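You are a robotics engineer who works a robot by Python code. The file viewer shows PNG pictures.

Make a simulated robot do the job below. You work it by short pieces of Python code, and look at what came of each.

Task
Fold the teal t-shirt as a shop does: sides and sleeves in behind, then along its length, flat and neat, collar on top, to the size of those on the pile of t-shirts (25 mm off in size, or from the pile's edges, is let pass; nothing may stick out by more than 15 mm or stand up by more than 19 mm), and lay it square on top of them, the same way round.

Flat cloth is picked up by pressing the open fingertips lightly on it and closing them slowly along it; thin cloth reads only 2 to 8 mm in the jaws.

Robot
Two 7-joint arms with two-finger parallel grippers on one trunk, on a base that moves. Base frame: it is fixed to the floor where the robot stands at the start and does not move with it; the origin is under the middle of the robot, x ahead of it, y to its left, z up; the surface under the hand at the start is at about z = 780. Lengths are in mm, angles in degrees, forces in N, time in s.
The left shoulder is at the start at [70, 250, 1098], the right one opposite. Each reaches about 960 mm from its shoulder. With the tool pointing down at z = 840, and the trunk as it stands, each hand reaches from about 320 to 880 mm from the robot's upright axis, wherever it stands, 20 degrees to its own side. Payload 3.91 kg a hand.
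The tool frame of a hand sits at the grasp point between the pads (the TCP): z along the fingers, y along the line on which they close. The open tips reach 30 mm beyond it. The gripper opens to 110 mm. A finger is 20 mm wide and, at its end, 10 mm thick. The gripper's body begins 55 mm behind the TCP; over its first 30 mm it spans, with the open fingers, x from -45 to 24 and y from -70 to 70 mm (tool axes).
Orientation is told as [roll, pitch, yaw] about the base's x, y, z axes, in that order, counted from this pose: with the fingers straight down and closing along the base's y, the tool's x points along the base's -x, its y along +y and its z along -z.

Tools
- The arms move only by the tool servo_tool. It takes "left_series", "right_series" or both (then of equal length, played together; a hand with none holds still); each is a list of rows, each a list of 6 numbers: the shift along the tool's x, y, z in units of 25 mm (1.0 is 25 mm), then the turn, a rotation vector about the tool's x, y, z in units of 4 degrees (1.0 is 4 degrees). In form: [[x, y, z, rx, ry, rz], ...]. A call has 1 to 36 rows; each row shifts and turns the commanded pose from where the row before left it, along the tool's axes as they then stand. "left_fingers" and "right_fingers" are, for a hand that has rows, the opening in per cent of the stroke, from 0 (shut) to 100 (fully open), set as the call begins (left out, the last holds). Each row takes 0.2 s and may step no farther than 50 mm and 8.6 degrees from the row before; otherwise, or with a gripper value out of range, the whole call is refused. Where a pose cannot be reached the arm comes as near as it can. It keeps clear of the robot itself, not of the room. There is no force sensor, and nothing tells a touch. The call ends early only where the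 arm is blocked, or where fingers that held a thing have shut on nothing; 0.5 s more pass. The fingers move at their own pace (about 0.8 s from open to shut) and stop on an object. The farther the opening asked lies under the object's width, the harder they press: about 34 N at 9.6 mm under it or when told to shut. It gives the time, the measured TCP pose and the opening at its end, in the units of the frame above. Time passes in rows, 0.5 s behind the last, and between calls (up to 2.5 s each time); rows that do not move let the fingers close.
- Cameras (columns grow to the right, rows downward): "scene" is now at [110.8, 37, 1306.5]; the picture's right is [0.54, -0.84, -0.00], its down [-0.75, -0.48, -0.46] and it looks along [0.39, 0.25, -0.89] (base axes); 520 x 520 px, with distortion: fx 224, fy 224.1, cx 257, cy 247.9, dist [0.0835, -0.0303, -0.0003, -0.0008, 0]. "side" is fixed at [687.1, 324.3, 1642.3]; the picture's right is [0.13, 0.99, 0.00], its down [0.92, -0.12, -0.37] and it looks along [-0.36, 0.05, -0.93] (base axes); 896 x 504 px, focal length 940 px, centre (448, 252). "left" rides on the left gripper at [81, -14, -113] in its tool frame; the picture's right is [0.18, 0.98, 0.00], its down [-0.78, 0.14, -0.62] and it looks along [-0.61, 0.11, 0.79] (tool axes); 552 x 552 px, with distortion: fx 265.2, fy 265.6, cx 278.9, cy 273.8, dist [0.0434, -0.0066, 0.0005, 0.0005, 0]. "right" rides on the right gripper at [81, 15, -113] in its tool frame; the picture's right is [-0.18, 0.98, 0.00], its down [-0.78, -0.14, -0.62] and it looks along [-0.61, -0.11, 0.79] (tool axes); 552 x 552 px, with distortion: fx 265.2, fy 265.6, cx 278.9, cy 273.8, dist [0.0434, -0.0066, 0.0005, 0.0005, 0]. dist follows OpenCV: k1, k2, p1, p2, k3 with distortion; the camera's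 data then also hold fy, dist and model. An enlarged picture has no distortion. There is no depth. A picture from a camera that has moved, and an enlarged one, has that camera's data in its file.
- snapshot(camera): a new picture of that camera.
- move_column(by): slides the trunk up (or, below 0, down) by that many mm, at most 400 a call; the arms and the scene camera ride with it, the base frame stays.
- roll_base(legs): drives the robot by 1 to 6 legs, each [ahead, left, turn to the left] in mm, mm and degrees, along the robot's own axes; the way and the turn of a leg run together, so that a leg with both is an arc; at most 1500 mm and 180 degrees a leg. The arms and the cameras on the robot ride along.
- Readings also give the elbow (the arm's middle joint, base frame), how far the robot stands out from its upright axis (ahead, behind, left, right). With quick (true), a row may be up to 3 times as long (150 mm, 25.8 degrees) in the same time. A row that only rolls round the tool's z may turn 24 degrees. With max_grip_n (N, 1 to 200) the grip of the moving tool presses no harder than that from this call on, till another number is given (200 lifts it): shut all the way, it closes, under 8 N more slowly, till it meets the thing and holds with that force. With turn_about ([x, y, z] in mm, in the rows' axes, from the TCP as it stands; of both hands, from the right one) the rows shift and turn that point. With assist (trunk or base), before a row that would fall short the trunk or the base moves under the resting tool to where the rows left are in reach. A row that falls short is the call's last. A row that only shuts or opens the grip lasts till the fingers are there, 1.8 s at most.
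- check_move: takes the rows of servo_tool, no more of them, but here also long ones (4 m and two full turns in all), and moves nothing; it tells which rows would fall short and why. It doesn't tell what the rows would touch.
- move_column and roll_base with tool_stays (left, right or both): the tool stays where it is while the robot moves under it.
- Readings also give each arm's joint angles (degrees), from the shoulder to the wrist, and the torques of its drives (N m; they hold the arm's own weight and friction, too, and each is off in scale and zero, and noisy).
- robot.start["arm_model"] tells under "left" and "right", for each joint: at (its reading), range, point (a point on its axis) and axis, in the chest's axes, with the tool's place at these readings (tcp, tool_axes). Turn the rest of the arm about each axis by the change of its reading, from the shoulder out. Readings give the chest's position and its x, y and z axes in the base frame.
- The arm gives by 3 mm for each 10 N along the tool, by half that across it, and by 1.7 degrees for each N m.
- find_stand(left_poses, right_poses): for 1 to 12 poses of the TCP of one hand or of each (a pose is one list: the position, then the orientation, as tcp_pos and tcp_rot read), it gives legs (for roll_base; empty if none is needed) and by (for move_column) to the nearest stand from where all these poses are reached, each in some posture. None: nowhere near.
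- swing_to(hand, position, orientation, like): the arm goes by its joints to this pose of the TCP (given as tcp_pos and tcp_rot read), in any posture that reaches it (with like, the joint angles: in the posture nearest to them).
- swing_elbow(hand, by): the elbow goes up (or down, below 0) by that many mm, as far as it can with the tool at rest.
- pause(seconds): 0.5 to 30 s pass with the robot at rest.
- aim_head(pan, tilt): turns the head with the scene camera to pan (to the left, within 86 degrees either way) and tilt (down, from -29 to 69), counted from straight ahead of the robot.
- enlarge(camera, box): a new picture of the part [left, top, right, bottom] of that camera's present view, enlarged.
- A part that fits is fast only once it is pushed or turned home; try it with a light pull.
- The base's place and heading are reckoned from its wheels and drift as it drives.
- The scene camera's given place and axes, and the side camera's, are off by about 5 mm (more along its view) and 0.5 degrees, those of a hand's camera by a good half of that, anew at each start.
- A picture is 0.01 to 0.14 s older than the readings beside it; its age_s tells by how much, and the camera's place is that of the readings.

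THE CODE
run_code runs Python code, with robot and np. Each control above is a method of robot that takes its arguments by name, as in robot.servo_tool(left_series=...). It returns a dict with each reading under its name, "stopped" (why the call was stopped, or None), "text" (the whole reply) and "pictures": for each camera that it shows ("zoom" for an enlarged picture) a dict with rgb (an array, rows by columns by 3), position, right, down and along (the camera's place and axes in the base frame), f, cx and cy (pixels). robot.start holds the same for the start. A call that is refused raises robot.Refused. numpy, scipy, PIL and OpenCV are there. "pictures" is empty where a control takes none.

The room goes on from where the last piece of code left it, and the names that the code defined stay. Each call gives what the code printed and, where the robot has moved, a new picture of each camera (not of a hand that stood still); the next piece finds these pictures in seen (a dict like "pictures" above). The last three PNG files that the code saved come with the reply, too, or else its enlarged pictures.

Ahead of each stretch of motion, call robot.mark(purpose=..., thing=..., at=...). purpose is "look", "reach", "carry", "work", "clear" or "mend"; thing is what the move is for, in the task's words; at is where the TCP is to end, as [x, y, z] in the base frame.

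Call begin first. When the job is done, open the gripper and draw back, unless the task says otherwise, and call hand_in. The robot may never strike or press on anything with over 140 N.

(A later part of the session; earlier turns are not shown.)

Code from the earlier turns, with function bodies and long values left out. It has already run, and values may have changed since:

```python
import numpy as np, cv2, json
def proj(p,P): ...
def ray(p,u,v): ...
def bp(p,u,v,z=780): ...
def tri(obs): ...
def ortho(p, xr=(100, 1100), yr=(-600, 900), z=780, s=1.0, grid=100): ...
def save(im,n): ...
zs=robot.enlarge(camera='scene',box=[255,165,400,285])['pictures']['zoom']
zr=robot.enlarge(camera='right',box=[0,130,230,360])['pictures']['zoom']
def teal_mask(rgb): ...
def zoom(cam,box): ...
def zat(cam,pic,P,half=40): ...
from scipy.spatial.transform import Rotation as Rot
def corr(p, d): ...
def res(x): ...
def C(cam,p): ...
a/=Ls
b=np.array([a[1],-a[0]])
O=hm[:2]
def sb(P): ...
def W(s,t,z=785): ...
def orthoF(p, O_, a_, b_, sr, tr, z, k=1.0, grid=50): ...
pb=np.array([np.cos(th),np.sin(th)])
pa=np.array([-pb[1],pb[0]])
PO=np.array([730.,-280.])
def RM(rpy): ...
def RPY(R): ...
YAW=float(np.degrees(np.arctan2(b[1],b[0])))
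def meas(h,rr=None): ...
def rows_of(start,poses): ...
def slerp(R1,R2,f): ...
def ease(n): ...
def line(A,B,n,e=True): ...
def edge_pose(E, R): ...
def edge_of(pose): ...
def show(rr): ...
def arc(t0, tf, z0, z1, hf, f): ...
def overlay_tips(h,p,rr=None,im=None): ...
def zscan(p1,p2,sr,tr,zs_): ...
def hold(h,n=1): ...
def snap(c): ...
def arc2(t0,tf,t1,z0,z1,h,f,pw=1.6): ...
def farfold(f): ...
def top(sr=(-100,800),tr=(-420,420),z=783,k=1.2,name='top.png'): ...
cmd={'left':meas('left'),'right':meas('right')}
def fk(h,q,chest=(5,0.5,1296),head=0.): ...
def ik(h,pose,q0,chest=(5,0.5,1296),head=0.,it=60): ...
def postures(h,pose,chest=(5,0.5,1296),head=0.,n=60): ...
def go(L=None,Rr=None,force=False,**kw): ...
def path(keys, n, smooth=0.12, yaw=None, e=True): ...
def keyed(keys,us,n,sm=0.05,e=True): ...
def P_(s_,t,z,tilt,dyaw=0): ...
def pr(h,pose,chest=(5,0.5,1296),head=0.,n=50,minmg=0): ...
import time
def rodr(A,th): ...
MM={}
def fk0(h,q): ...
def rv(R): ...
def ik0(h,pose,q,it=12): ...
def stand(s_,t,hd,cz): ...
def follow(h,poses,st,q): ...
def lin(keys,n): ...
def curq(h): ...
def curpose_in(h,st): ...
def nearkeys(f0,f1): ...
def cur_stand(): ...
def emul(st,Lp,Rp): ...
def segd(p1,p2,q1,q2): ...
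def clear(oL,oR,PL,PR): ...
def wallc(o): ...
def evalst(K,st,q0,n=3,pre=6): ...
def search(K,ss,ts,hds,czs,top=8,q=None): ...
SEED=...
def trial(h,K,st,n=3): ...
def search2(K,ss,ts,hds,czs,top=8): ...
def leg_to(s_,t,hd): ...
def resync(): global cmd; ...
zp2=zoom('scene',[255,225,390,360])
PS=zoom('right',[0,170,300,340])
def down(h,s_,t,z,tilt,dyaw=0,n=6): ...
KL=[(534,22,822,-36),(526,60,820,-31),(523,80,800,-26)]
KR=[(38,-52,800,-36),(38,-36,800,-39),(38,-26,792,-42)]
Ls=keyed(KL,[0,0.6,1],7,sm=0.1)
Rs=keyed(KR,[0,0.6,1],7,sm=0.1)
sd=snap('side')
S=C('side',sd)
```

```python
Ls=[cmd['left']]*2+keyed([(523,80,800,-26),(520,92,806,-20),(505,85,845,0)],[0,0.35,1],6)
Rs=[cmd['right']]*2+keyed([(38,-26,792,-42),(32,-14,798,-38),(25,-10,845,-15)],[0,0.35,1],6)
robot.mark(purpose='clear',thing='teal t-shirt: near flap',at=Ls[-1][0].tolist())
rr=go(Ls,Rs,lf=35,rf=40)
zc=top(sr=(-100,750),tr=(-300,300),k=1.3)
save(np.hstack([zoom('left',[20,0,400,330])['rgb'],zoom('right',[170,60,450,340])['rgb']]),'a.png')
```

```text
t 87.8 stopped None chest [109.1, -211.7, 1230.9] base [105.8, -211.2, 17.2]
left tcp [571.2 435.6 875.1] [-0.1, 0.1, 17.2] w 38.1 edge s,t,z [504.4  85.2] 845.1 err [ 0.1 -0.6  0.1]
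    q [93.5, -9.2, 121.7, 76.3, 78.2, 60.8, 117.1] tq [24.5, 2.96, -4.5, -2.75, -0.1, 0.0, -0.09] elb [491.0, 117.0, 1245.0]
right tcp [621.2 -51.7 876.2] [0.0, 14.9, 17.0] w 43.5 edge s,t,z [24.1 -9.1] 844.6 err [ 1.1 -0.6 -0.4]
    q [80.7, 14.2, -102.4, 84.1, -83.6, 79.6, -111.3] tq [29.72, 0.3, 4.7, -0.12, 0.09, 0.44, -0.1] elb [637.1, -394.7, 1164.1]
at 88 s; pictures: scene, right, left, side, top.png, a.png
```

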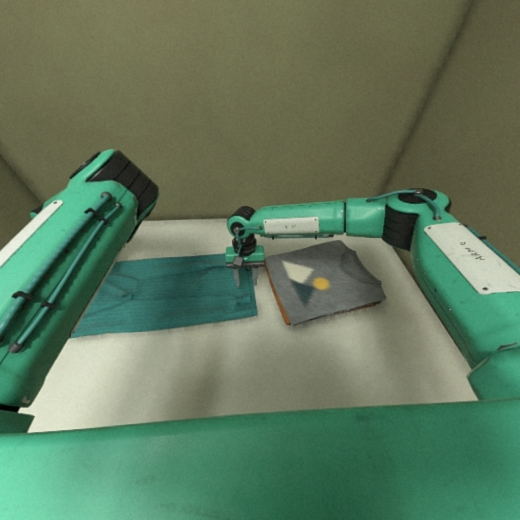

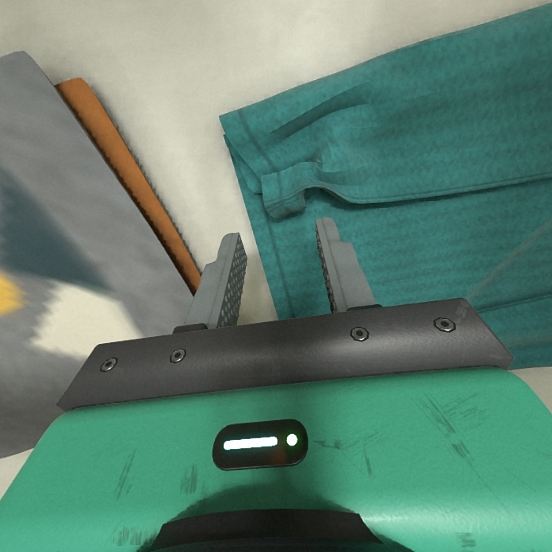

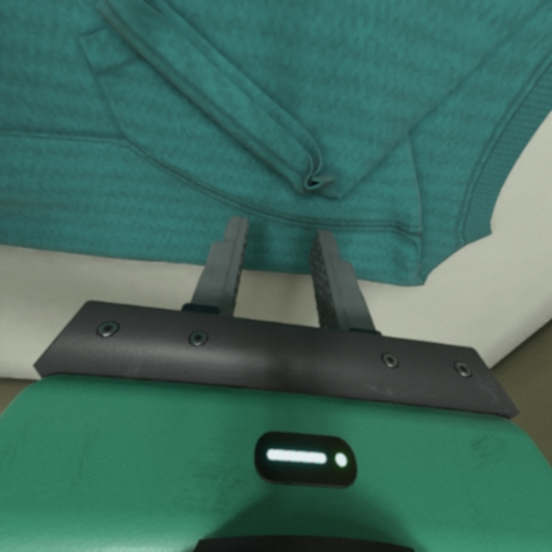

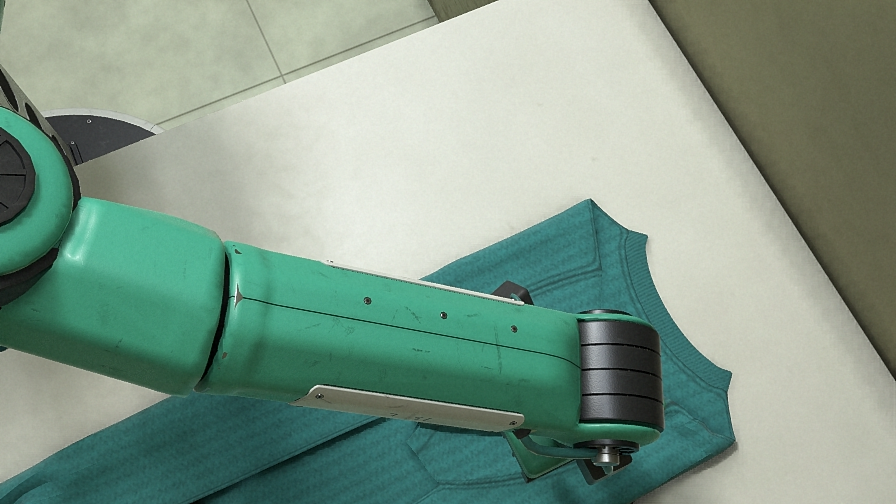

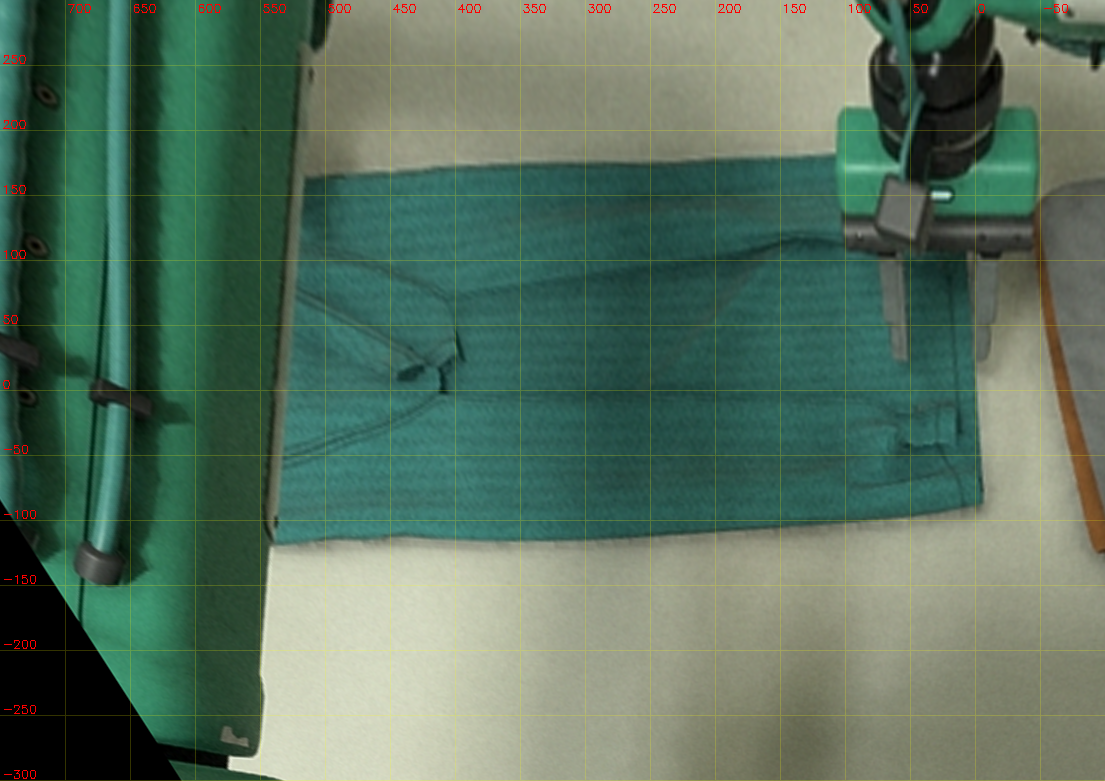

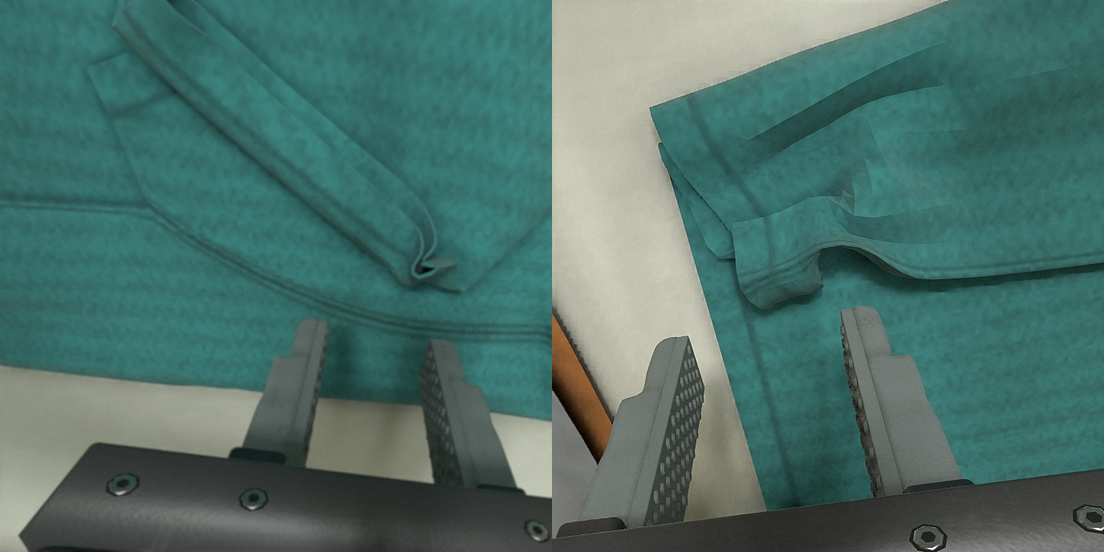

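```python
HL=seen['left']
save(orthoF(C('left',HL),O,a,b,(370,620),(-50,170),797,4,20),'a.png')
zs5=zoom('scene',[95,265,165,325]); save(zs5['rgb'],'b.png')
```

```text
at 88 s; pictures: a.png, b.png
```

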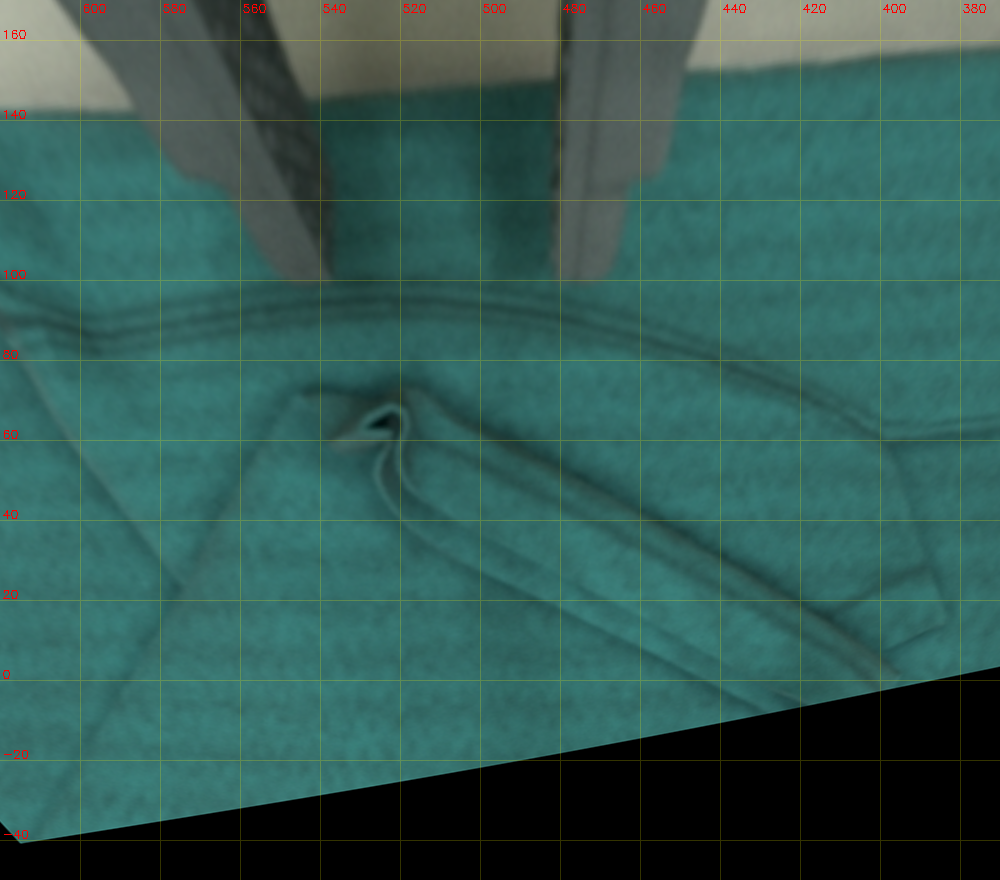

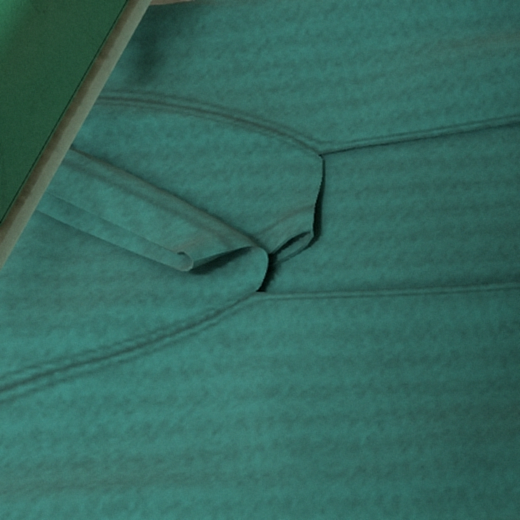

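```python
Ls=keyed([(505,85,845,0,0),(497,-10,826,6,-28),(496,-24,808,6,-31),(492,-18,795,6,-31),(438,70,795,6,-31),(425,92,840,6,-31)],[0,0.27,0.36,0.43,0.85,1],18,sm=0.025,e=False)
robot.mark(purpose='work',thing='teal t-shirt: smooth the near sleeve',at=Ls[-1][0].tolist())
rr=go(Ls,None,lf=50)
zc=top(sr=(-100,750),tr=(-300,300),k=1.3)
save(zoom('side',[380,170,780,504])['rgb'],'a.png')
```

```text
t 91.7 stopped None chest [109.1, -212.1, 1229.9] base [105.8, -211.2, 17.2]
left tcp [608.3 359.7 871.3] [-0.1, -5.5, -13.6] w 55.1 edge s,t,z [424.5  91.9] 840.5 err [ 0.3 -0.4  0.4]
    q [97.8, -15.9, 128.8, 82.4, 82.4, 55.4, 86.0] tq [25.17, 2.61, -4.33, -2.46, 0.03, -0.07, -0.1] elb [495.1, 69.0, 1270.0]
right tcp [621.1 -52.8 876.6] [0.0, 14.9, 17.0] w 43.5 edge s,t,z [23.  -9.5] 845.0 err [ 1.  -1.7  0. ]
    q [80.8, 14.3, -102.3, 84.2, -83.5, 79.6, -111.2] tq [30.4, 0.65, 4.69, -0.01, 0.09, 0.46, -0.11] elb [637.1, -396.1, 1162.8]
at 92 s; pictures: scene, left, side, top.png, a.png
```

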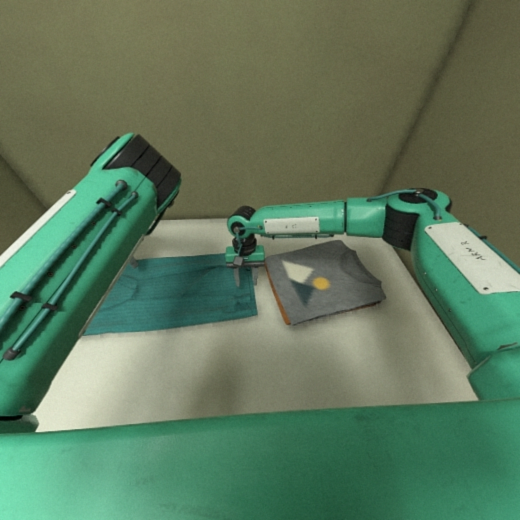

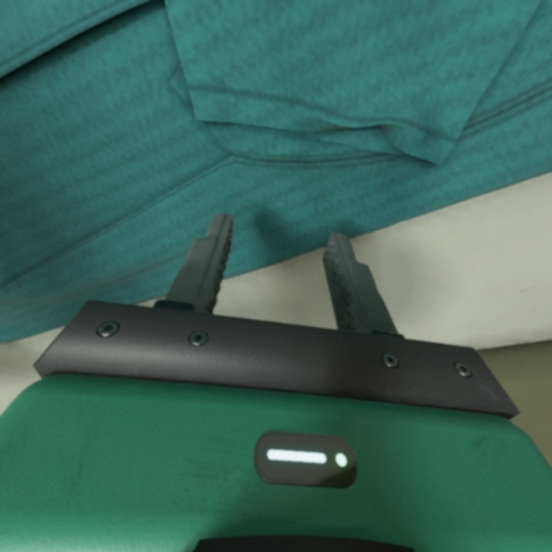

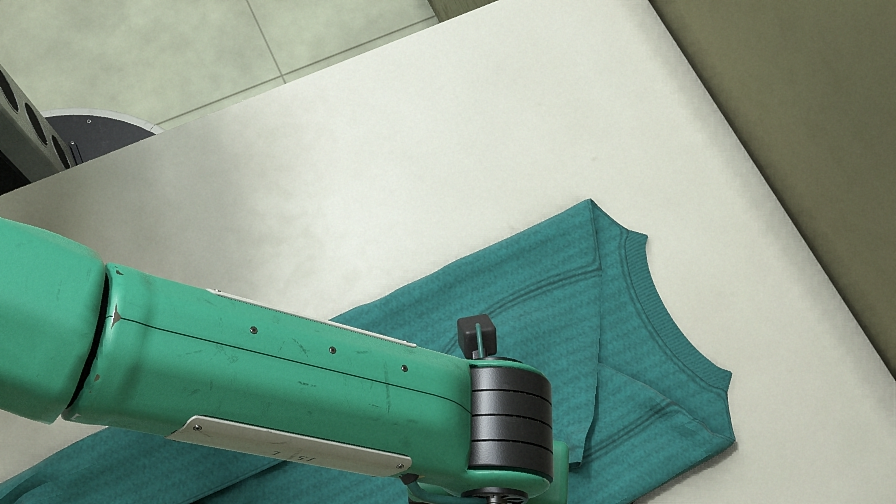

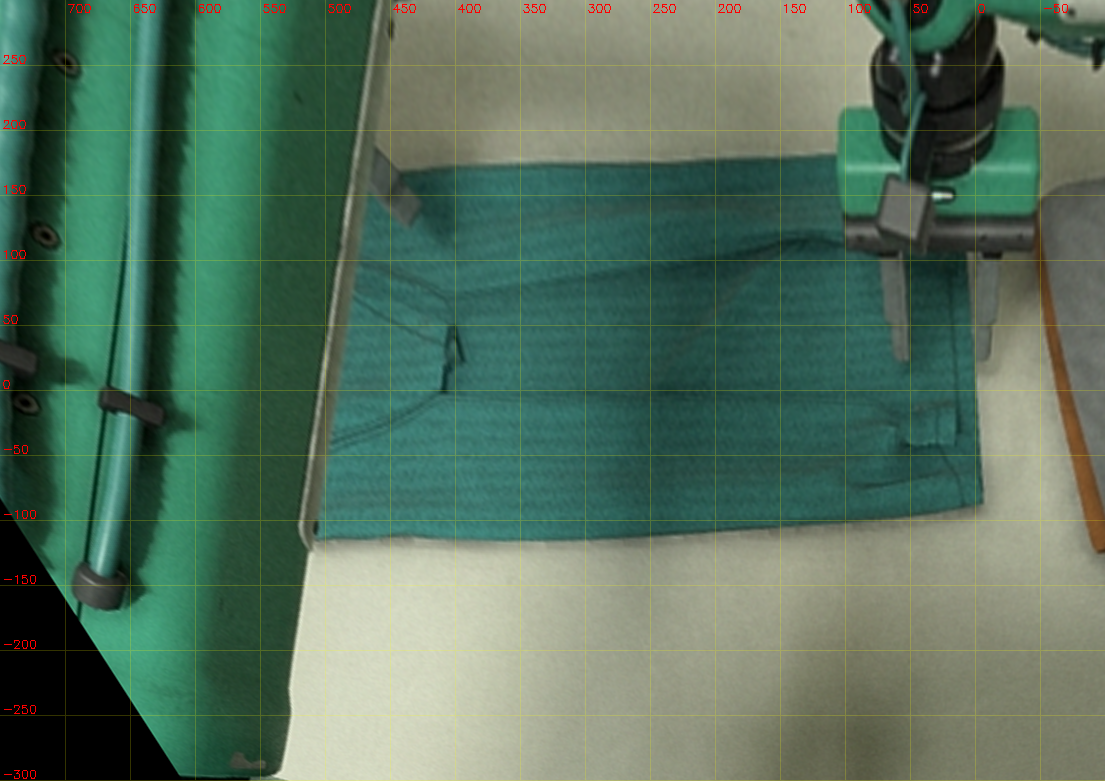

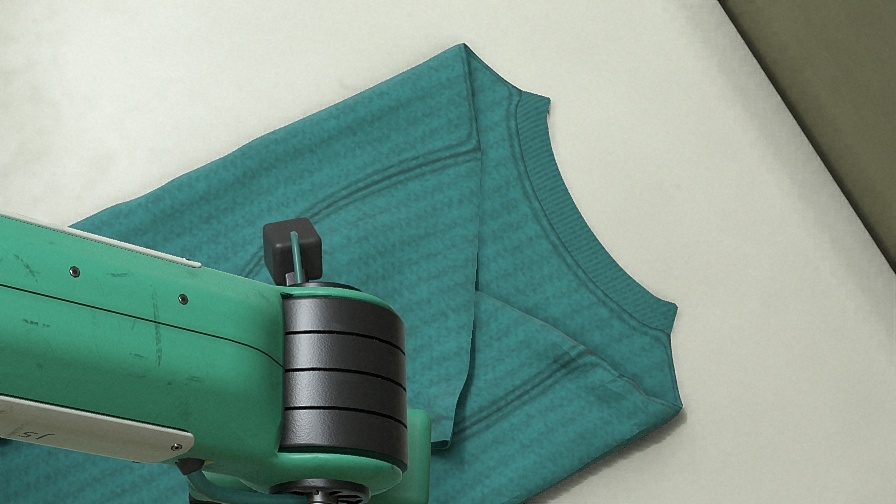

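```python
zp3=zoom('scene',[260,225,395,340]); save(zp3['rgb'],'a.png')
zp4=zoom('right',[0,30,220,470]); save(zp4['rgb'],'b.png')
views={'zs':C('scene',zs),'zr':C('right',zr),'zp2':C('scene',zp2),'PS':C('right',PS)}
pp={'sun':{'zs':(275,256),'zr':(186,320),'zp2':(245,266),'PS':(226,358)},
    'colN':{'zs':(451,213),'zr':(31,411),'zp2':(459,258)},
    'colF':{'zs':(335,144),'zr':(205,495),'zp2':(373,142)},
    'gNL':{'zs':(241,400),'zr':(123,66),'zp2':(140,420),'PS':(268,259)},
    'oNL':{'zs':(214,409),'zr':(178,62),'zp2':(117,418),'PS':(306,228)},
    'shN':{'zs':(486,251),'zp2':(472,317)},
    'shF':{'zs':(277,119),'zp2':(315,100)},
    'triW':{'zs':(111,213),'zp2':(102,176)}}
def pf(P): d=np.asarray(P)[...,:2]-PO; return np.stack([d@pa,d@pb],-1)
for n,o in pp.items():
    X,e=tri([(views[v],*uv) for v,uv in o.items()]); print(n,sb(X),'pile frame',pf(X),X[2].round(1),np.round(e,1))
save(np.hstack([orthoF(views['zp2'],PO,pa,pb,(-230,210),(-190,190),808,1.6,20),orthoF(C('scene',zp3),PO,pa,pb,(-230,210),(-190,190),808,1.6,20)]),'c.png')
```

```text
sun [-227.5   -6.8] pile frame [  5.9 -31.9] 814.4 [2.4 2.8 3.6 3.2]
colN [-432.4   -4.1] pile frame [-194.4  -74.8] 807.9 [0.7 1.1 1.7]
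colF [-400.7  141.2] pile frame [-195.9   73.9] 803.9 [0.5 2.  2. ]
gNL [-108.2 -142.6] pile frame [ 152.5 -137.8] 810.2 [1.7 4.  4.3 3.6]
oNL [ -93.6 -132. ] pile frame [ 164.3 -124.2] 790.8 [2.3 3.5 4.3 4.1]
shN [-417.2  -66. ] pile frame [-165.9 -131.8] 813.1 [1.1 1.1]
shF [-351.9  191.2] pile frame [-159.4  133.5] 817.9 [2.2 2.2]
triW [-109.4  107.4] pile frame [ 95.7 105.7] 814.0 [1. 1.]
at 92 s; pictures: a.png, b.png, c.png
```

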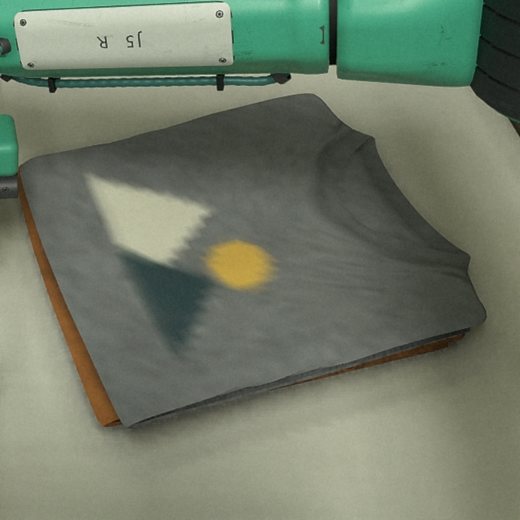

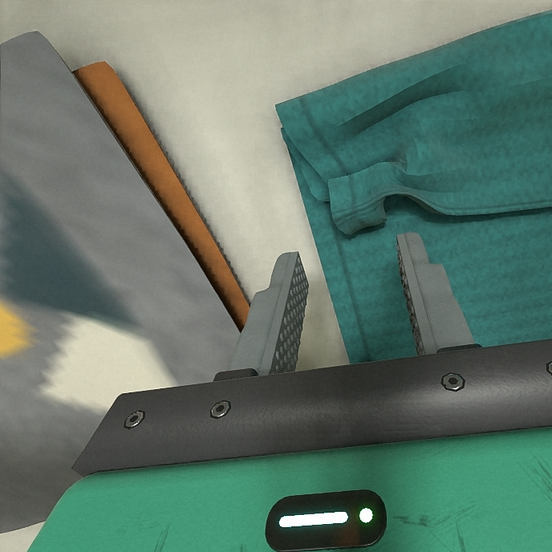

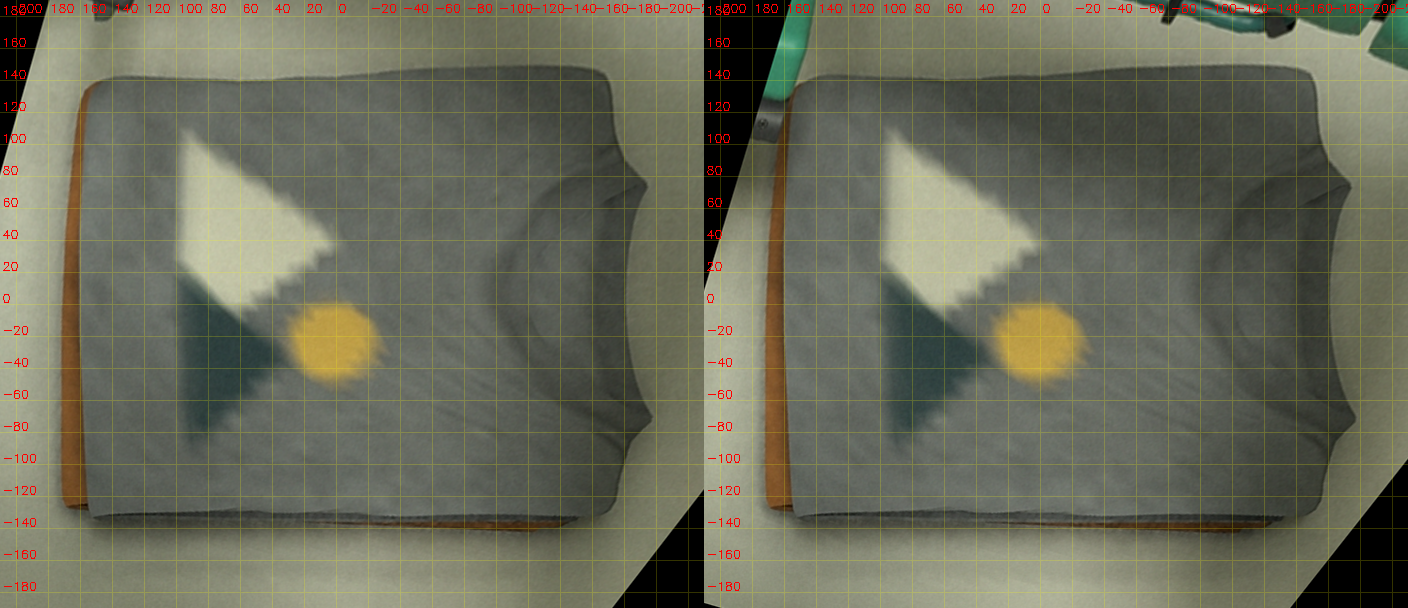

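```python
def Q_(xy,z,az,tilt=0,roll=0,flip=0):
    # tip centre at xy,z; az: frame heading in degrees; tilt: fingers lean away from robot; roll>0: wrist toward +s (left)
    R=Rot.from_euler('z',az,degrees=True).as_matrix()@Rot.from_euler('x',-roll,degrees=True).as_matrix()@RM([0,-tilt,0])@Rot.from_euler('z',flip,degrees=True).as_matrix()
    return edge_pose(np.r_[xy,z],R)
def ST(s_,t): return O+s_*a+t*b
def PF(u,v): return PO+u*pa+v*pb
def seqs(h,tilt,flip,part):
    sg=1 if h=='left' else -1; az=YAW+2.3
    hemp=Q_(ST(26+4*sg,38+95*sg),783,az,tilt,0,flip); apex=Q_(ST(15,38+95*sg),1110,az,tilt,0,flip); hend=Q_(ST(345,24+95*sg),815,az,tilt,0,flip)
    cp=Q_(ST(30,38+95*sg),785,az,tilt,0,flip); up=Q_(ST(-40,38+95*sg),1180,az+4,tilt,10,flip)
    far=Q_(PF(-235,95*sg),1180,30,tilt,25,flip); fin=Q_(PF(150,95*sg),828,30,tilt,30,flip)
    K={'hem':[hemp,apex,hend],'carry':[cp,up,far,fin],'all':[hemp,apex,hend,cp,up,far,fin]}[part]
    ps=[K[0]]
    for A,B in zip(K[:-1],K[1:]): ps+=line(A,B,3,False)
    return ps
SEED2={'left':SEED['left']+[[95,-10,125,90,90,60,110],[95,-10,125,90,90,60,-60]],'right':SEED['right']}
def trial2(h,ps,st,seeds):
    out=[]; H,c=st; rg=MM[h]['rg']; sh=H@MM[h]['P'][1]+c
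    for p,R in ps:
        d=np.linalg.norm(p-R[:,2]*190-sh)
        if d>762 or d<275: return []
    for sd_ in seeds:
        q,E,_=ik0(h,(H.T@(ps[0][0]-c),H.T@ps[0][1]),sd_,40)
        if E>1 or any(np.abs(q-o[0][0]).max()<25 for o,_ in out): continue
        o=follow(h,ps,st,q)
        if max(x[1] for x in o)<2: out.append((o,min(np.minimum(x[0]-rg[:,0],rg[:,1]-x[0]).min() for x in o)))
    return out
def search3(part,ss,ts,hds,czs,top=8,fn=seqs):
    out=[]
    for s_ in ss:
      for t in ts:
        for hd in hds:
          for cz in czs:
            st=stand(s_,t,hd,cz); cand={}
            for h in ('left','right'):
                cand[h]=[]
                for tilt in ((0,20) if h=='left' else (10,30)):
                    for flip in (0,180):
                        ps=fn(h,tilt,flip,part)
                        for o,m in trial2(h,ps,st,SEED2[h]):
                            wc=wallc(o)
                            if wc>-5: cand[h].append((min(m*4,wc+10),o,m,wc,ps,tilt,flip))
                cand[h].sort(key=lambda c_:-c_[0]); cand[h]=cand[h][:4]
                if not cand[h]: break
            else:
                for A in cand['left']:
                    for B in cand['right']:
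                        cl=clear(A[1],B[1],A[4],B[4])
                        out.append((round(min(A[0],B[0],cl+15)),round(min(A[2],B[2])),round(cl),round(min(A[3],B[3])),(s_,t,hd,cz),A[5:],B[5:],np.round(A[1][0][0]).astype(int).tolist(),np.round(B[1][0][0]).astype(int).tolist()))
    out.sort(key=lambda r_:-r_[0]); print(len(out))
    for r_ in out[:top]: print(r_)
    return out
t0=time.time()
for part in ('all','hem','carry'):
    print(part); R3=search3(part,range(-50,351,80),(-480,-550),(-55,-40,-25,-10),(1160,1260)); print(time.time()-t0)
```

```text
all
0
12.291937589645386
hem
456
(78, 19, 73, 80, (350, -550, -25, 1160), (20, 180), (30, 180), [87, -1, -117, 54, 83, -65, -91], [66, 38, -89, 110, -136, 64, 52])
(78, 19, 73, 69, (350, -550, -25, 1160), (20, 0), (30, 180), [85, 0, -112, 54, -102, 67, -92], [66, 38, -89, 110, -136, 64, 52])
(75, 19, 78, 80, (350, -480, -25, 1260), (0, 180), (10, 180), [74, -3, -109, 45, -88, 67, 77], [65, 35, -99, 103, -124, 66, 49])
(73, 19, 73, 63, (350, -550, -25, 1160), (20, 0), (30, 180), [84, 0, -109, 54, 75, -69, 88], [66, 38, -89, 110, -136, 64, 52])
(73, 19, 73, 63, (350, -550, -25, 1160), (20, 180), (30, 180), [84, 0, -109, 54, -105, 69, 88], [66, 38, -89, 110, -136, 64, 52])
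(54, 14, 76, 82, (350, -480, -25, 1160), (20, 180), (30, 180), [90, 0, -118, 67, 80, -66, -79], [61, 46, -87, 122, -141, 67, 55])
(54, 14, 76, 66, (350, -480, -25, 1160), (20, 0), (30, 180), [87, 1, -113, 67, -105, 70, -80], [61, 46, -87, 122, -141, 67, 55])
(54, 14, 76, 57, (350, -480, -25, 1160), (20, 0), (30, 180), [84, 2, -109, 67, 71, -73, 100], [61, 46, -87, 122, -141, 67, 55])
30.992842197418213
carry
92
(36, 9, 76, 112, (190, -480, -55, 1260), (0, 0), (10, 180), [79, 65, -117, 103, 75, -56, 101], [60, -14, -103, 80, -125, 74, 44])
(36, 9, 76, 112, (190, -480, -55, 1260), (0, 180), (10, 180), [79, 65, -117, 103, -105, 56, 101], [60, -14, -103, 80, -125, 74, 44])
(36, 9, 76, 112, (190, -480, -55, 1260), (0, 0), (10, 180), [82, 64, -121, 103, -104, 54, -78], [60, -14, -103, 80, -125, 74, 44])
(36, 9, 76, 112, (190, -480, -55, 1260), (0, 180), (10, 180), [89, 62, -130, 103, 78, -50, -77], [60, -14, -103, 80, -125, 74, 44])
(33, 8, 27, 36, (110, -550, -40, 1260), (20, 0), (10, 180), [76, 54, -113, 99, 52, -61, 105], [62, -15, -101, 73, -123, 73, 52])
(33, 8, 27, 36, (110, -550, -40, 1260), (20, 0), (10, 180), [64, 56, -96, 99, -132, 67, -81], [62, -15, -101, 73, -123, 73, 52])
(33, 8, 27, 36, (110, -550, -40, 1260), (20, 180), (10, 180), [76, 54, -113, 99, -128, 61, 105], [62, -15, -101, 73, -123, 73, 52])
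(33, 8, 27, 36, (110, -550, -40, 1260), (20, 0), (10, 180), [83, 52, -122, 99, -126, 58, -72], [62, -15, -101, 73, -123, 73, 52])
39.84863233566284
at 92 s; pictures: none, as the robot has not moved
```

```python
def seqs2(h,tilt,flip,part):
    sg=1 if h=='left' else -1; az=YAW+2.3
    hemp=Q_(ST(26+4*sg,38+95*sg),783,az,tilt,0,flip); apex=Q_(ST(15,38+95*sg),1110,az,tilt,0,flip); hend=Q_(ST(345,24+95*sg),815,az,tilt,15,flip)
    cp=Q_(ST(30,38+95*sg),785,az,tilt,0,flip); up=Q_(ST(-20,38+95*sg),1190,az,tilt,0,flip)
    far=Q_(PF(-245,95*sg),1180,30,tilt,15,flip); fin=Q_(PF(150,95*sg),828,30,tilt,30,flip)
    K={'hem':[hemp,apex,hend,cp,up],'lay':[far,fin]}[part]
    ps=[K[0]]
    for A,B in zip(K[:-1],K[1:]): ps+=line(A,B,3,False)
    return ps
def search4(part,ss,ts,hds,czs,top=8,fn=seqs2,tl=(0,15),trr=(10,25),flips=(0,)):
    out=[]
    for s_ in ss:
      for t in ts:
        for hd in hds:
          for cz in czs:
            st=stand(s_,t,hd,cz); cand={}
            for h in ('left','right'):
                cand[h]=[]
                for tilt in (tl if h=='left' else trr):
                    for flip in flips:
                        ps=fn(h,tilt,flip,part)
                        for o,m in trial2(h,ps,st,[[84,0,-109,54,75,-69,88]] if h=='left' else [[70,30,-100,100,-120,60,-120]]):
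                            wc=wallc(o)
                            if wc>-5: cand[h].append((min(m*4,wc+10),o,m,wc,ps,tilt,flip))
                if not cand[h]: break
            else:
                for A in cand['left']:
                    for B in cand['right']:
                        cl=clear(A[1],B[1],A[4],B[4])
                        out.append((round(min(A[0],B[0],cl+15)),round(min(A[2],B[2])),round(cl),round(min(A[3],B[3])),(s_,t,hd,cz),A[5:],B[5:],np.round(A[1][0][0]).astype(int).tolist(),np.round(B[1][0][0]).astype(int).tolist()))
    out.sort(key=lambda r_:-r_[0]); print(len(out))
    for r_ in out[:top]: print(r_)
    return out
_=search4('hem',range(200,401,50),(-490,-550),(-35,-25,-15,-5),(1170,1230),10)
_=search4('lay',range(0,251,50),(-490,-550),(-55,-45,-35,-25),(1170,1230),10)
```

```text
104
(33, 8, 64, 25, (350, -550, -25, 1230), (15, 0), (25, 0), [76, -3, -108, 41, 78, -65, 80], [71, 34, -103, 102, -133, 55, -124])
(30, 10, 39, 20, (300, -490, -15, 1230), (15, 0), (10, 0), [77, -7, -110, 54, 74, -66, 87], [71, 42, -105, 113, -124, 67, -117])
(30, 10, 78, 20, (300, -490, -15, 1230), (15, 0), (25, 0), [77, -7, -110, 54, 74, -66, 87], [67, 46, -106, 120, -146, 62, -106])
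(29, 7, 58, 71, (200, -550, -5, 1230), (15, 0), (25, 0), [76, -10, -109, 47, 76, -63, 72], [67, 40, -104, 117, -146, 69, -96])
(27, 8, 81, 17, (400, -490, -35, 1230), (15, 0), (25, 0), [79, 7, -110, 58, 75, -67, 96], [71, 32, -104, 102, -131, 53, -132])
(26, 7, 32, 35, (200, -490, -5, 1170), (15, 0), (10, 0), [83, -4, -109, 68, 75, -69, 86], [74, 42, -101, 124, -123, 77, -100])
(26, 6, 65, 58, (200, -490, -5, 1230), (0, 0), (10, 0), [75, -7, -105, 52, 86, -71, 69], [69, 41, -104, 119, -129, 72, -100])
(26, 6, 34, 48, (200, -490, -5, 1230), (15, 0), (10, 0), [78, -6, -111, 63, 72, -65, 85], [69, 41, -104, 119, -129, 72, -100])
(26, 6, 21, 71, (200, -550, -5, 1230), (15, 0), (10, 0), [76, -10, -109, 47, 76, -63, 72], [70, 38, -103, 109, -123, 70, -107])
(25, 6, 59, 47, (200, -490, -5, 1170), (0, 0), (10, 0), [80, -5, -103, 58, 88, -75, 72], [74, 42, -101, 124, -123, 77, -100])
0
at 92 s; pictures: none, as the robot has not moved
```

```python
def search5(part,ss,ts,hds,czs,top=8,fn=seqs2,tl=(0,15),trr=(10,25),fl=0,fr=180):
    out=[]
    for s_ in ss:
      for t in ts:
        for hd in hds:
          for cz in czs:
            st=stand(s_,t,hd,cz); cand={}
            for h in ('left','right'):
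                cand[h]=[]
                for tilt in (tl if h=='left' else trr):
                        flip=fl if h=='left' else fr
                        ps=fn(h,tilt,flip,part)
                        for o,m in trial2(h,ps,st,[[84,0,-109,54,75,-69,88 if fl==0 else -90]] if h=='left' else [[70,30,-100,100,-120,60,55]]):
                            wc=wallc(o)
                            if wc>-5: cand[h].append((min(m*4,wc+10),o,m,wc,ps,tilt,flip))
                if not cand[h]: break
            else:
                for A in cand['left']:
                    for B in cand['right']:
                        cl=clear(A[1],B[1],A[4],B[4])
                        out.append((round(min(A[0],B[0],cl+15)),round(min(A[2],B[2])),round(cl),round(min(A[3],B[3])),(s_,t,hd,cz),A[5:],B[5:],np.round(A[1][0][0]).astype(int).tolist(),np.round(B[1][0][0]).astype(int).tolist()))
    out.sort(key=lambda r_:-r_[0]); print(len(out))
    for r_ in out[:top]: print(r_)
    return out
_=search5('hem',range(200,401,50),(-490,-550),(-35,-25,-15,-5),(1170,1230),10)
_=search5('lay',range(0,251,50),(-490,-550),(-55,-45,-35,-25),(1170,1230),10)
```

```text
104
(34, 9, 64, 25, (350, -550, -25, 1230), (15, 0), (25, 180), [76, -3, -108, 41, 78, -65, 80], [70, 34, -102, 102, -133, 56, 56])
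(30, 8, 58, 71, (200, -550, -5, 1230), (15, 0), (25, 180), [76, -10, -109, 47, 76, -63, 72], [66, 41, -103, 117, -146, 69, 83])
(30, 10, 39, 20, (300, -490, -15, 1230), (15, 0), (10, 180), [77, -7, -110, 54, 74, -66, 87], [71, 42, -104, 113, -124, 67, 62])
(30, 10, 78, 20, (300, -490, -15, 1230), (15, 0), (25, 180), [77, -7, -110, 54, 74, -66, 87], [66, 46, -105, 120, -146, 63, 73])
(27, 7, 32, 35, (200, -490, -5, 1170), (15, 0), (10, 180), [83, -4, -109, 68, 75, -69, 86], [73, 42, -100, 124, -123, 77, 79])
(27, 7, 65, 58, (200, -490, -5, 1230), (0, 0), (10, 180), [75, -7, -105, 52, 86, -71, 69], [68, 41, -103, 119, -129, 73, 79])
(27, 7, 34, 48, (200, -490, -5, 1230), (15, 0), (10, 180), [78, -6, -111, 63, 72, -65, 85], [68, 41, -103, 119, -129, 73, 79])
(27, 7, 21, 71, (200, -550, -5, 1230), (15, 0), (10, 180), [76, -10, -109, 47, 76, -63, 72], [70, 38, -102, 109, -124, 70, 72])
(27, 8, 81, 17, (400, -490, -35, 1230), (15, 0), (25, 180), [79, 7, -110, 58, 75, -67, 96], [70, 32, -103, 102, -131, 53, 47])
(25, 6, 59, 47, (200, -490, -5, 1170), (0, 0), (10, 180), [80, -5, -103, 58, 88, -75, 72], [73, 42, -100, 124, -123, 77, 79])
31
(61, 15, 103, 52, (150, -490, -55, 1230), (0, 0), (25, 180), [102, 10, -92, 26, 97, -87, 84], [100, 10, -85, 58, -90, 72, -22])
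(61, 15, 81, 52, (150, -490, -55, 1230), (15, 0), (25, 180), [104, 11, -98, 36, 87, -84, 94], [100, 10, -85, 58, -90, 72, -22])
(55, 14, 81, 52, (150, -490, -55, 1170), (15, 0), (25, 180), [108, 7, -97, 25, 88, -88, 87], [104, 7, -83, 52, -88, 77, -24])
(33, 8, 103, 27, (100, -490, -55, 1230), (0, 0), (25, 180), [104, 23, -92, 48, 97, -86, 93], [101, 10, -86, 67, -92, 73, -13])
(33, 8, 81, 27, (100, -490, -55, 1230), (15, 0), (25, 180), [106, 22, -98, 54, 86, -85, 101], [101, 10, -86, 67, -92, 73, -13])
(32, 8, 103, 31, (100, -490, -55, 1170), (0, 0), (25, 180), [108, 20, -92, 41, 98, -91, 90], [105, 8, -83, 62, -89, 77, -16])
(32, 8, 81, 31, (100, -490, -55, 1170), (15, 0), (25, 180), [110, 19, -97, 48, 88, -89, 97], [105, 8, -83, 62, -89, 77, -16])
(31, 8, 48, 68, (150, -490, -55, 1170), (15, 0), (10, 180), [108, 7, -97, 25, 88, -88, 87], [108, -4, -88, 35, -89, 89, -29])
(30, 10, 48, 20, (100, -490, -45, 1230), (15, 0), (10, 180), [104, 3, -96, 34, 87, -84, 91], [105, 17, -91, 68, -92, 87, -8])
(28, 7, 78, 68, (150, -490, -55, 1230), (0, 0), (10, 180), [102, 10, -92, 26, 97, -87, 84], [103, -1, -90, 43, -91, 85, -25])
at 92 s; pictures: none, as the robot has not moved
```

```python
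Ls=line(cmd['left'],P_(400,90,1060,15,0),11); Rs=line(cmd['right'],P_(-110,-60,930,0,-75),11)
robot.mark(purpose='reach',thing='teal t-shirt: hem',at=Q_(ST(30,133),783,YAW+2.3,15)[0].tolist())
rr=go(Ls,Rs,lf=40,rf=40)
zc=top(sr=(-100,750),tr=(-300,300),k=1.3)
for tgt in (P_(250,110,1060,15,0),P_(400,90,1060,15,0)):
    st=cur_stand(); H,c=st
    q1,E,_=ik0('left',(H.T@(tgt[0]-c),H.T@tgt[1]),[95,10,-109,80,75,-65,85],40); q0_=curq('left'); print(np.round(q1),E)
    for f in np.linspace(0,1,7):
        T,Q,pts,_=fk0('left',q0_+f*(q1-q0_)); T=H@T+c; pts=pts@H.T+c; print('  ',sb(T),round(T[2]),'elbow',sb(pts[3]),round(pts[3][2]))
```

```text
Traceback (most recent call last):
  File "code68", line 4, in <module>
    rr=go(Ls,Rs,lf=40,rf=40)
  File "code23", line 8, in go
    return _go(L,Rr,**kw)
  File "code10", line 17, in go
    rr=robot.servo_tool(**args,**kw); last=rr
Refused: row 6 steps farther than a row can; nothing moved
at 92 s; pictures: scene, side
```

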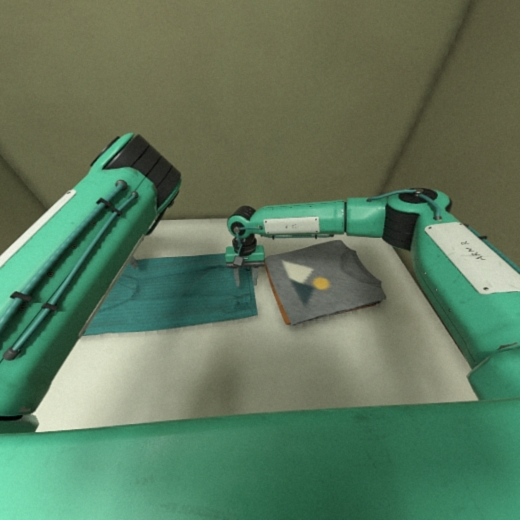

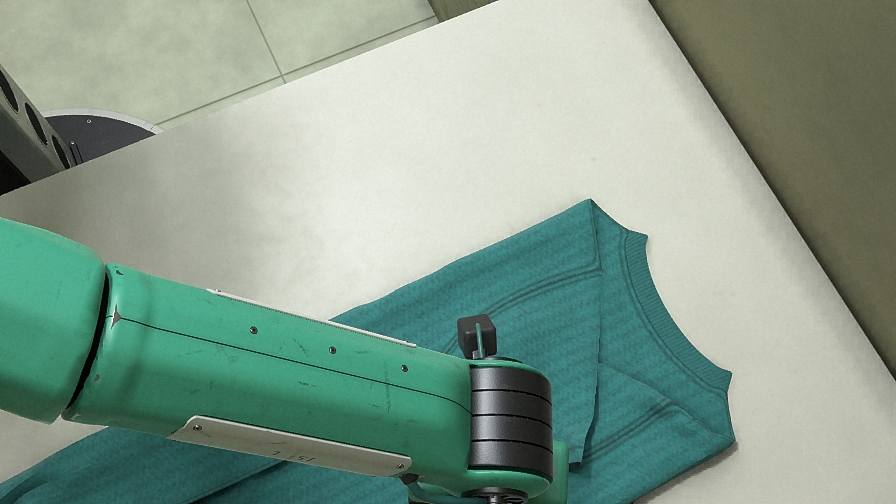

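```python
Ls=line(cmd['left'],P_(400,90,1060,15,0),13); Rs=line(cmd['right'],P_(-110,-60,930,0,-82),13)
rr=go(Ls,Rs,lf=40,rf=40)
zc=top(sr=(-100,750),tr=(-300,300),k=1.3)
for tgt in (P_(250,110,1060,15,0),P_(400,90,1060,15,0)):
    st=cur_stand(); H,c=st
    q1,E,_=ik0('left',(H.T@(tgt[0]-c),H.T@tgt[1]),[95,10,-109,80,75,-65,85],40); q0_=curq('left'); print(np.round(q1),E)
    for f in np.linspace(0,1,7):
        T,Q,pts,_=fk0('left',q0_+f*(q1-q0_)); T=H@T+c; pts=pts@H.T+c; print('  ',sb(T),round(T[2]),'elbow',sb(pts[3]),round(pts[3][2]))
```

```text
t 95.8 stopped None chest [108.7, -212.9, 1230.6] base [105.8, -211.2, 17.2]
left tcp [ 609.8  337.7 1091.8] [0.3, -14.6, 17.1] w 44.2 edge s,t,z [399.7  90.8] 1060.2 err [ 1.1 -0.2  0.2]
    q [127.8, -19.4, 136.5, 97.2, 68.0, 51.5, 119.3] tq [20.93, 4.05, -3.72, -4.82, 0.17, -0.28, -0.09] elb [429.3, 21.9, 1453.2]
right tcp [ 614.9 -195.6  959.5] [0.1, 0.0, -64.9] w 43.5 edge s,t,z [-111.6  -59.4] 929.5 err [ 1.  -1.3 -0.5]
    q [91.8, 38.0, -104.8, 116.1, -95.2, 77.0, -19.5] tq [24.8, 0.48, 4.3, -0.76, -0.08, 0.29, -0.13] elb [624.0, -557.1, 1236.2]
[ 107.   42. -108.   96.   90.  -73.   53.] 0.013470944862540513
   [398.5  89.2] 1097 elbow [ 149.3 -172.8] 1455
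   [746.7 -63.6] 1342 elbow [ 225.1 -153.5] 1456
   [ 764.6 -349.5] 1667 elbow [ 293.  -146.1] 1448
   [ 445.9 -447.6] 1890 elbow [ 352.4 -144.6] 1430
   [  95.  -236.5] 1835 elbow [ 407.8 -147.1] 1402
   [22.4 57. ] 1496 elbow [ 464.2 -157.7] 1363
   [250.  111.9] 1092 elbow [ 522.9 -184.1] 1318
[ 110.   58. -111.   97.   91.  -73.   38.] 0.17743490875779996
   [398.5  89.2] 1097 elbow [ 149.3 -172.8] 1455
   [766.7 -87. ] 1335 elbow [ 244.2 -154. ] 1459
   [ 789.1 -403.9] 1648 elbow [ 330.9 -153.1] 1451
   [ 477.4 -489.4] 1879 elbow [ 407.1 -163.2] 1431
   [ 172.  -226.8] 1844 elbow [ 476.2 -182. ] 1398
   [164.   88.6] 1512 elbow [ 541.4 -214.1] 1353
   [400.   91.8] 1092 elbow [ 600.6 -267.7] 1302
at 96 s; pictures: scene, right, left, side, top.png
```

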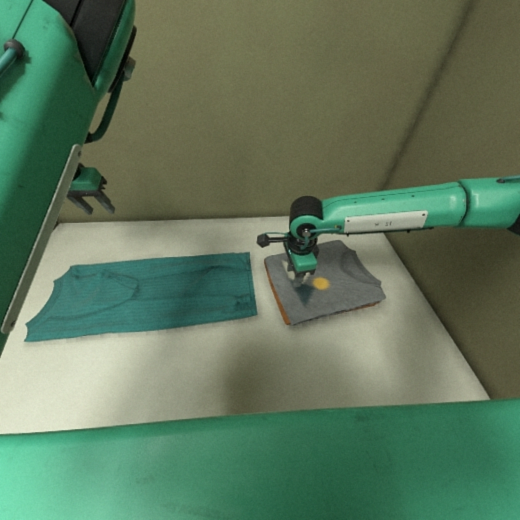

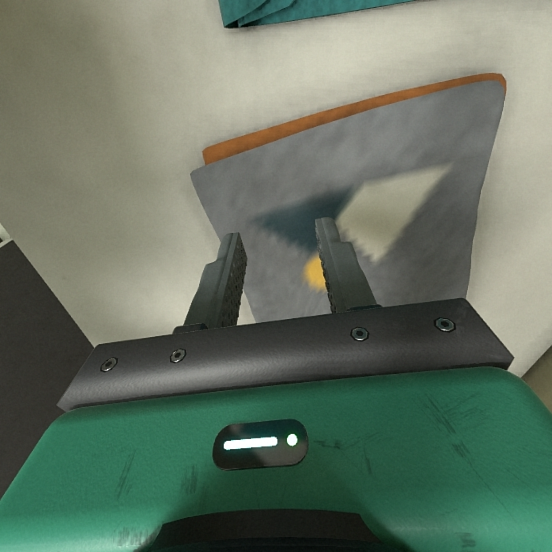

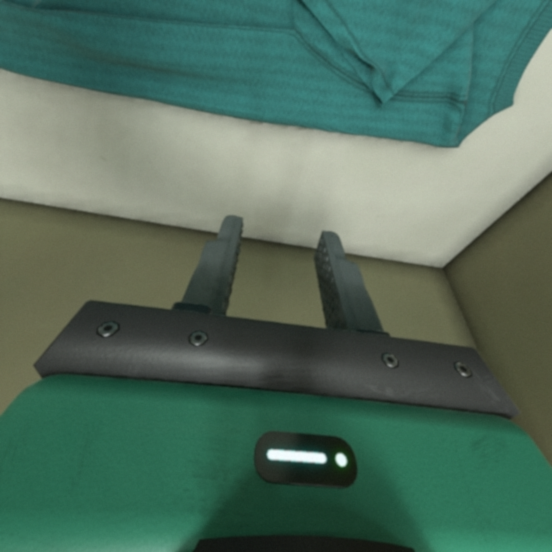

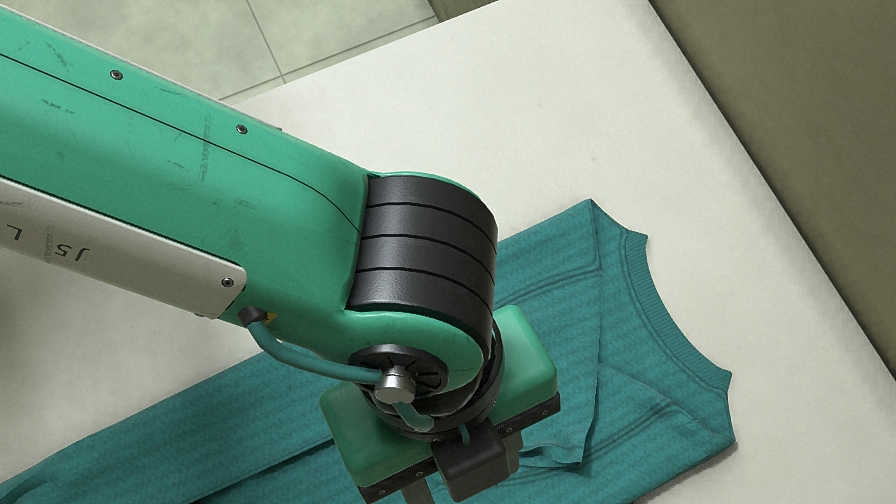

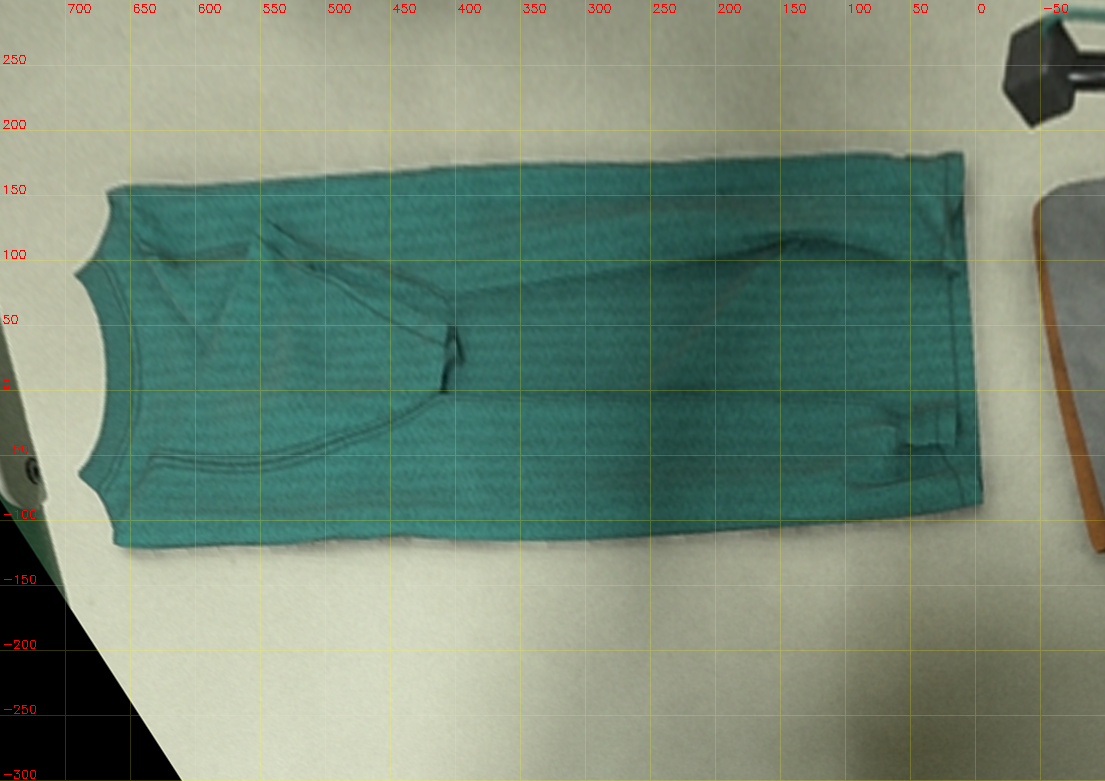

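```python
HR_pile=seen['right']; SC_strip=zc
tgt=P_(250,110,1060,15,0)
try:
    rr=robot.swing_to(hand='left',position=tgt[0].tolist(),orientation=RPY(tgt[1]).tolist(),like=[107,42,-108,96,90,-73,53])
    last=rr; resync(); show(rr)
except robot.Refused as e: print('refused',e)
```

```text
refused it found no way there; nothing moved
at 96 s; pictures: scene, side
```

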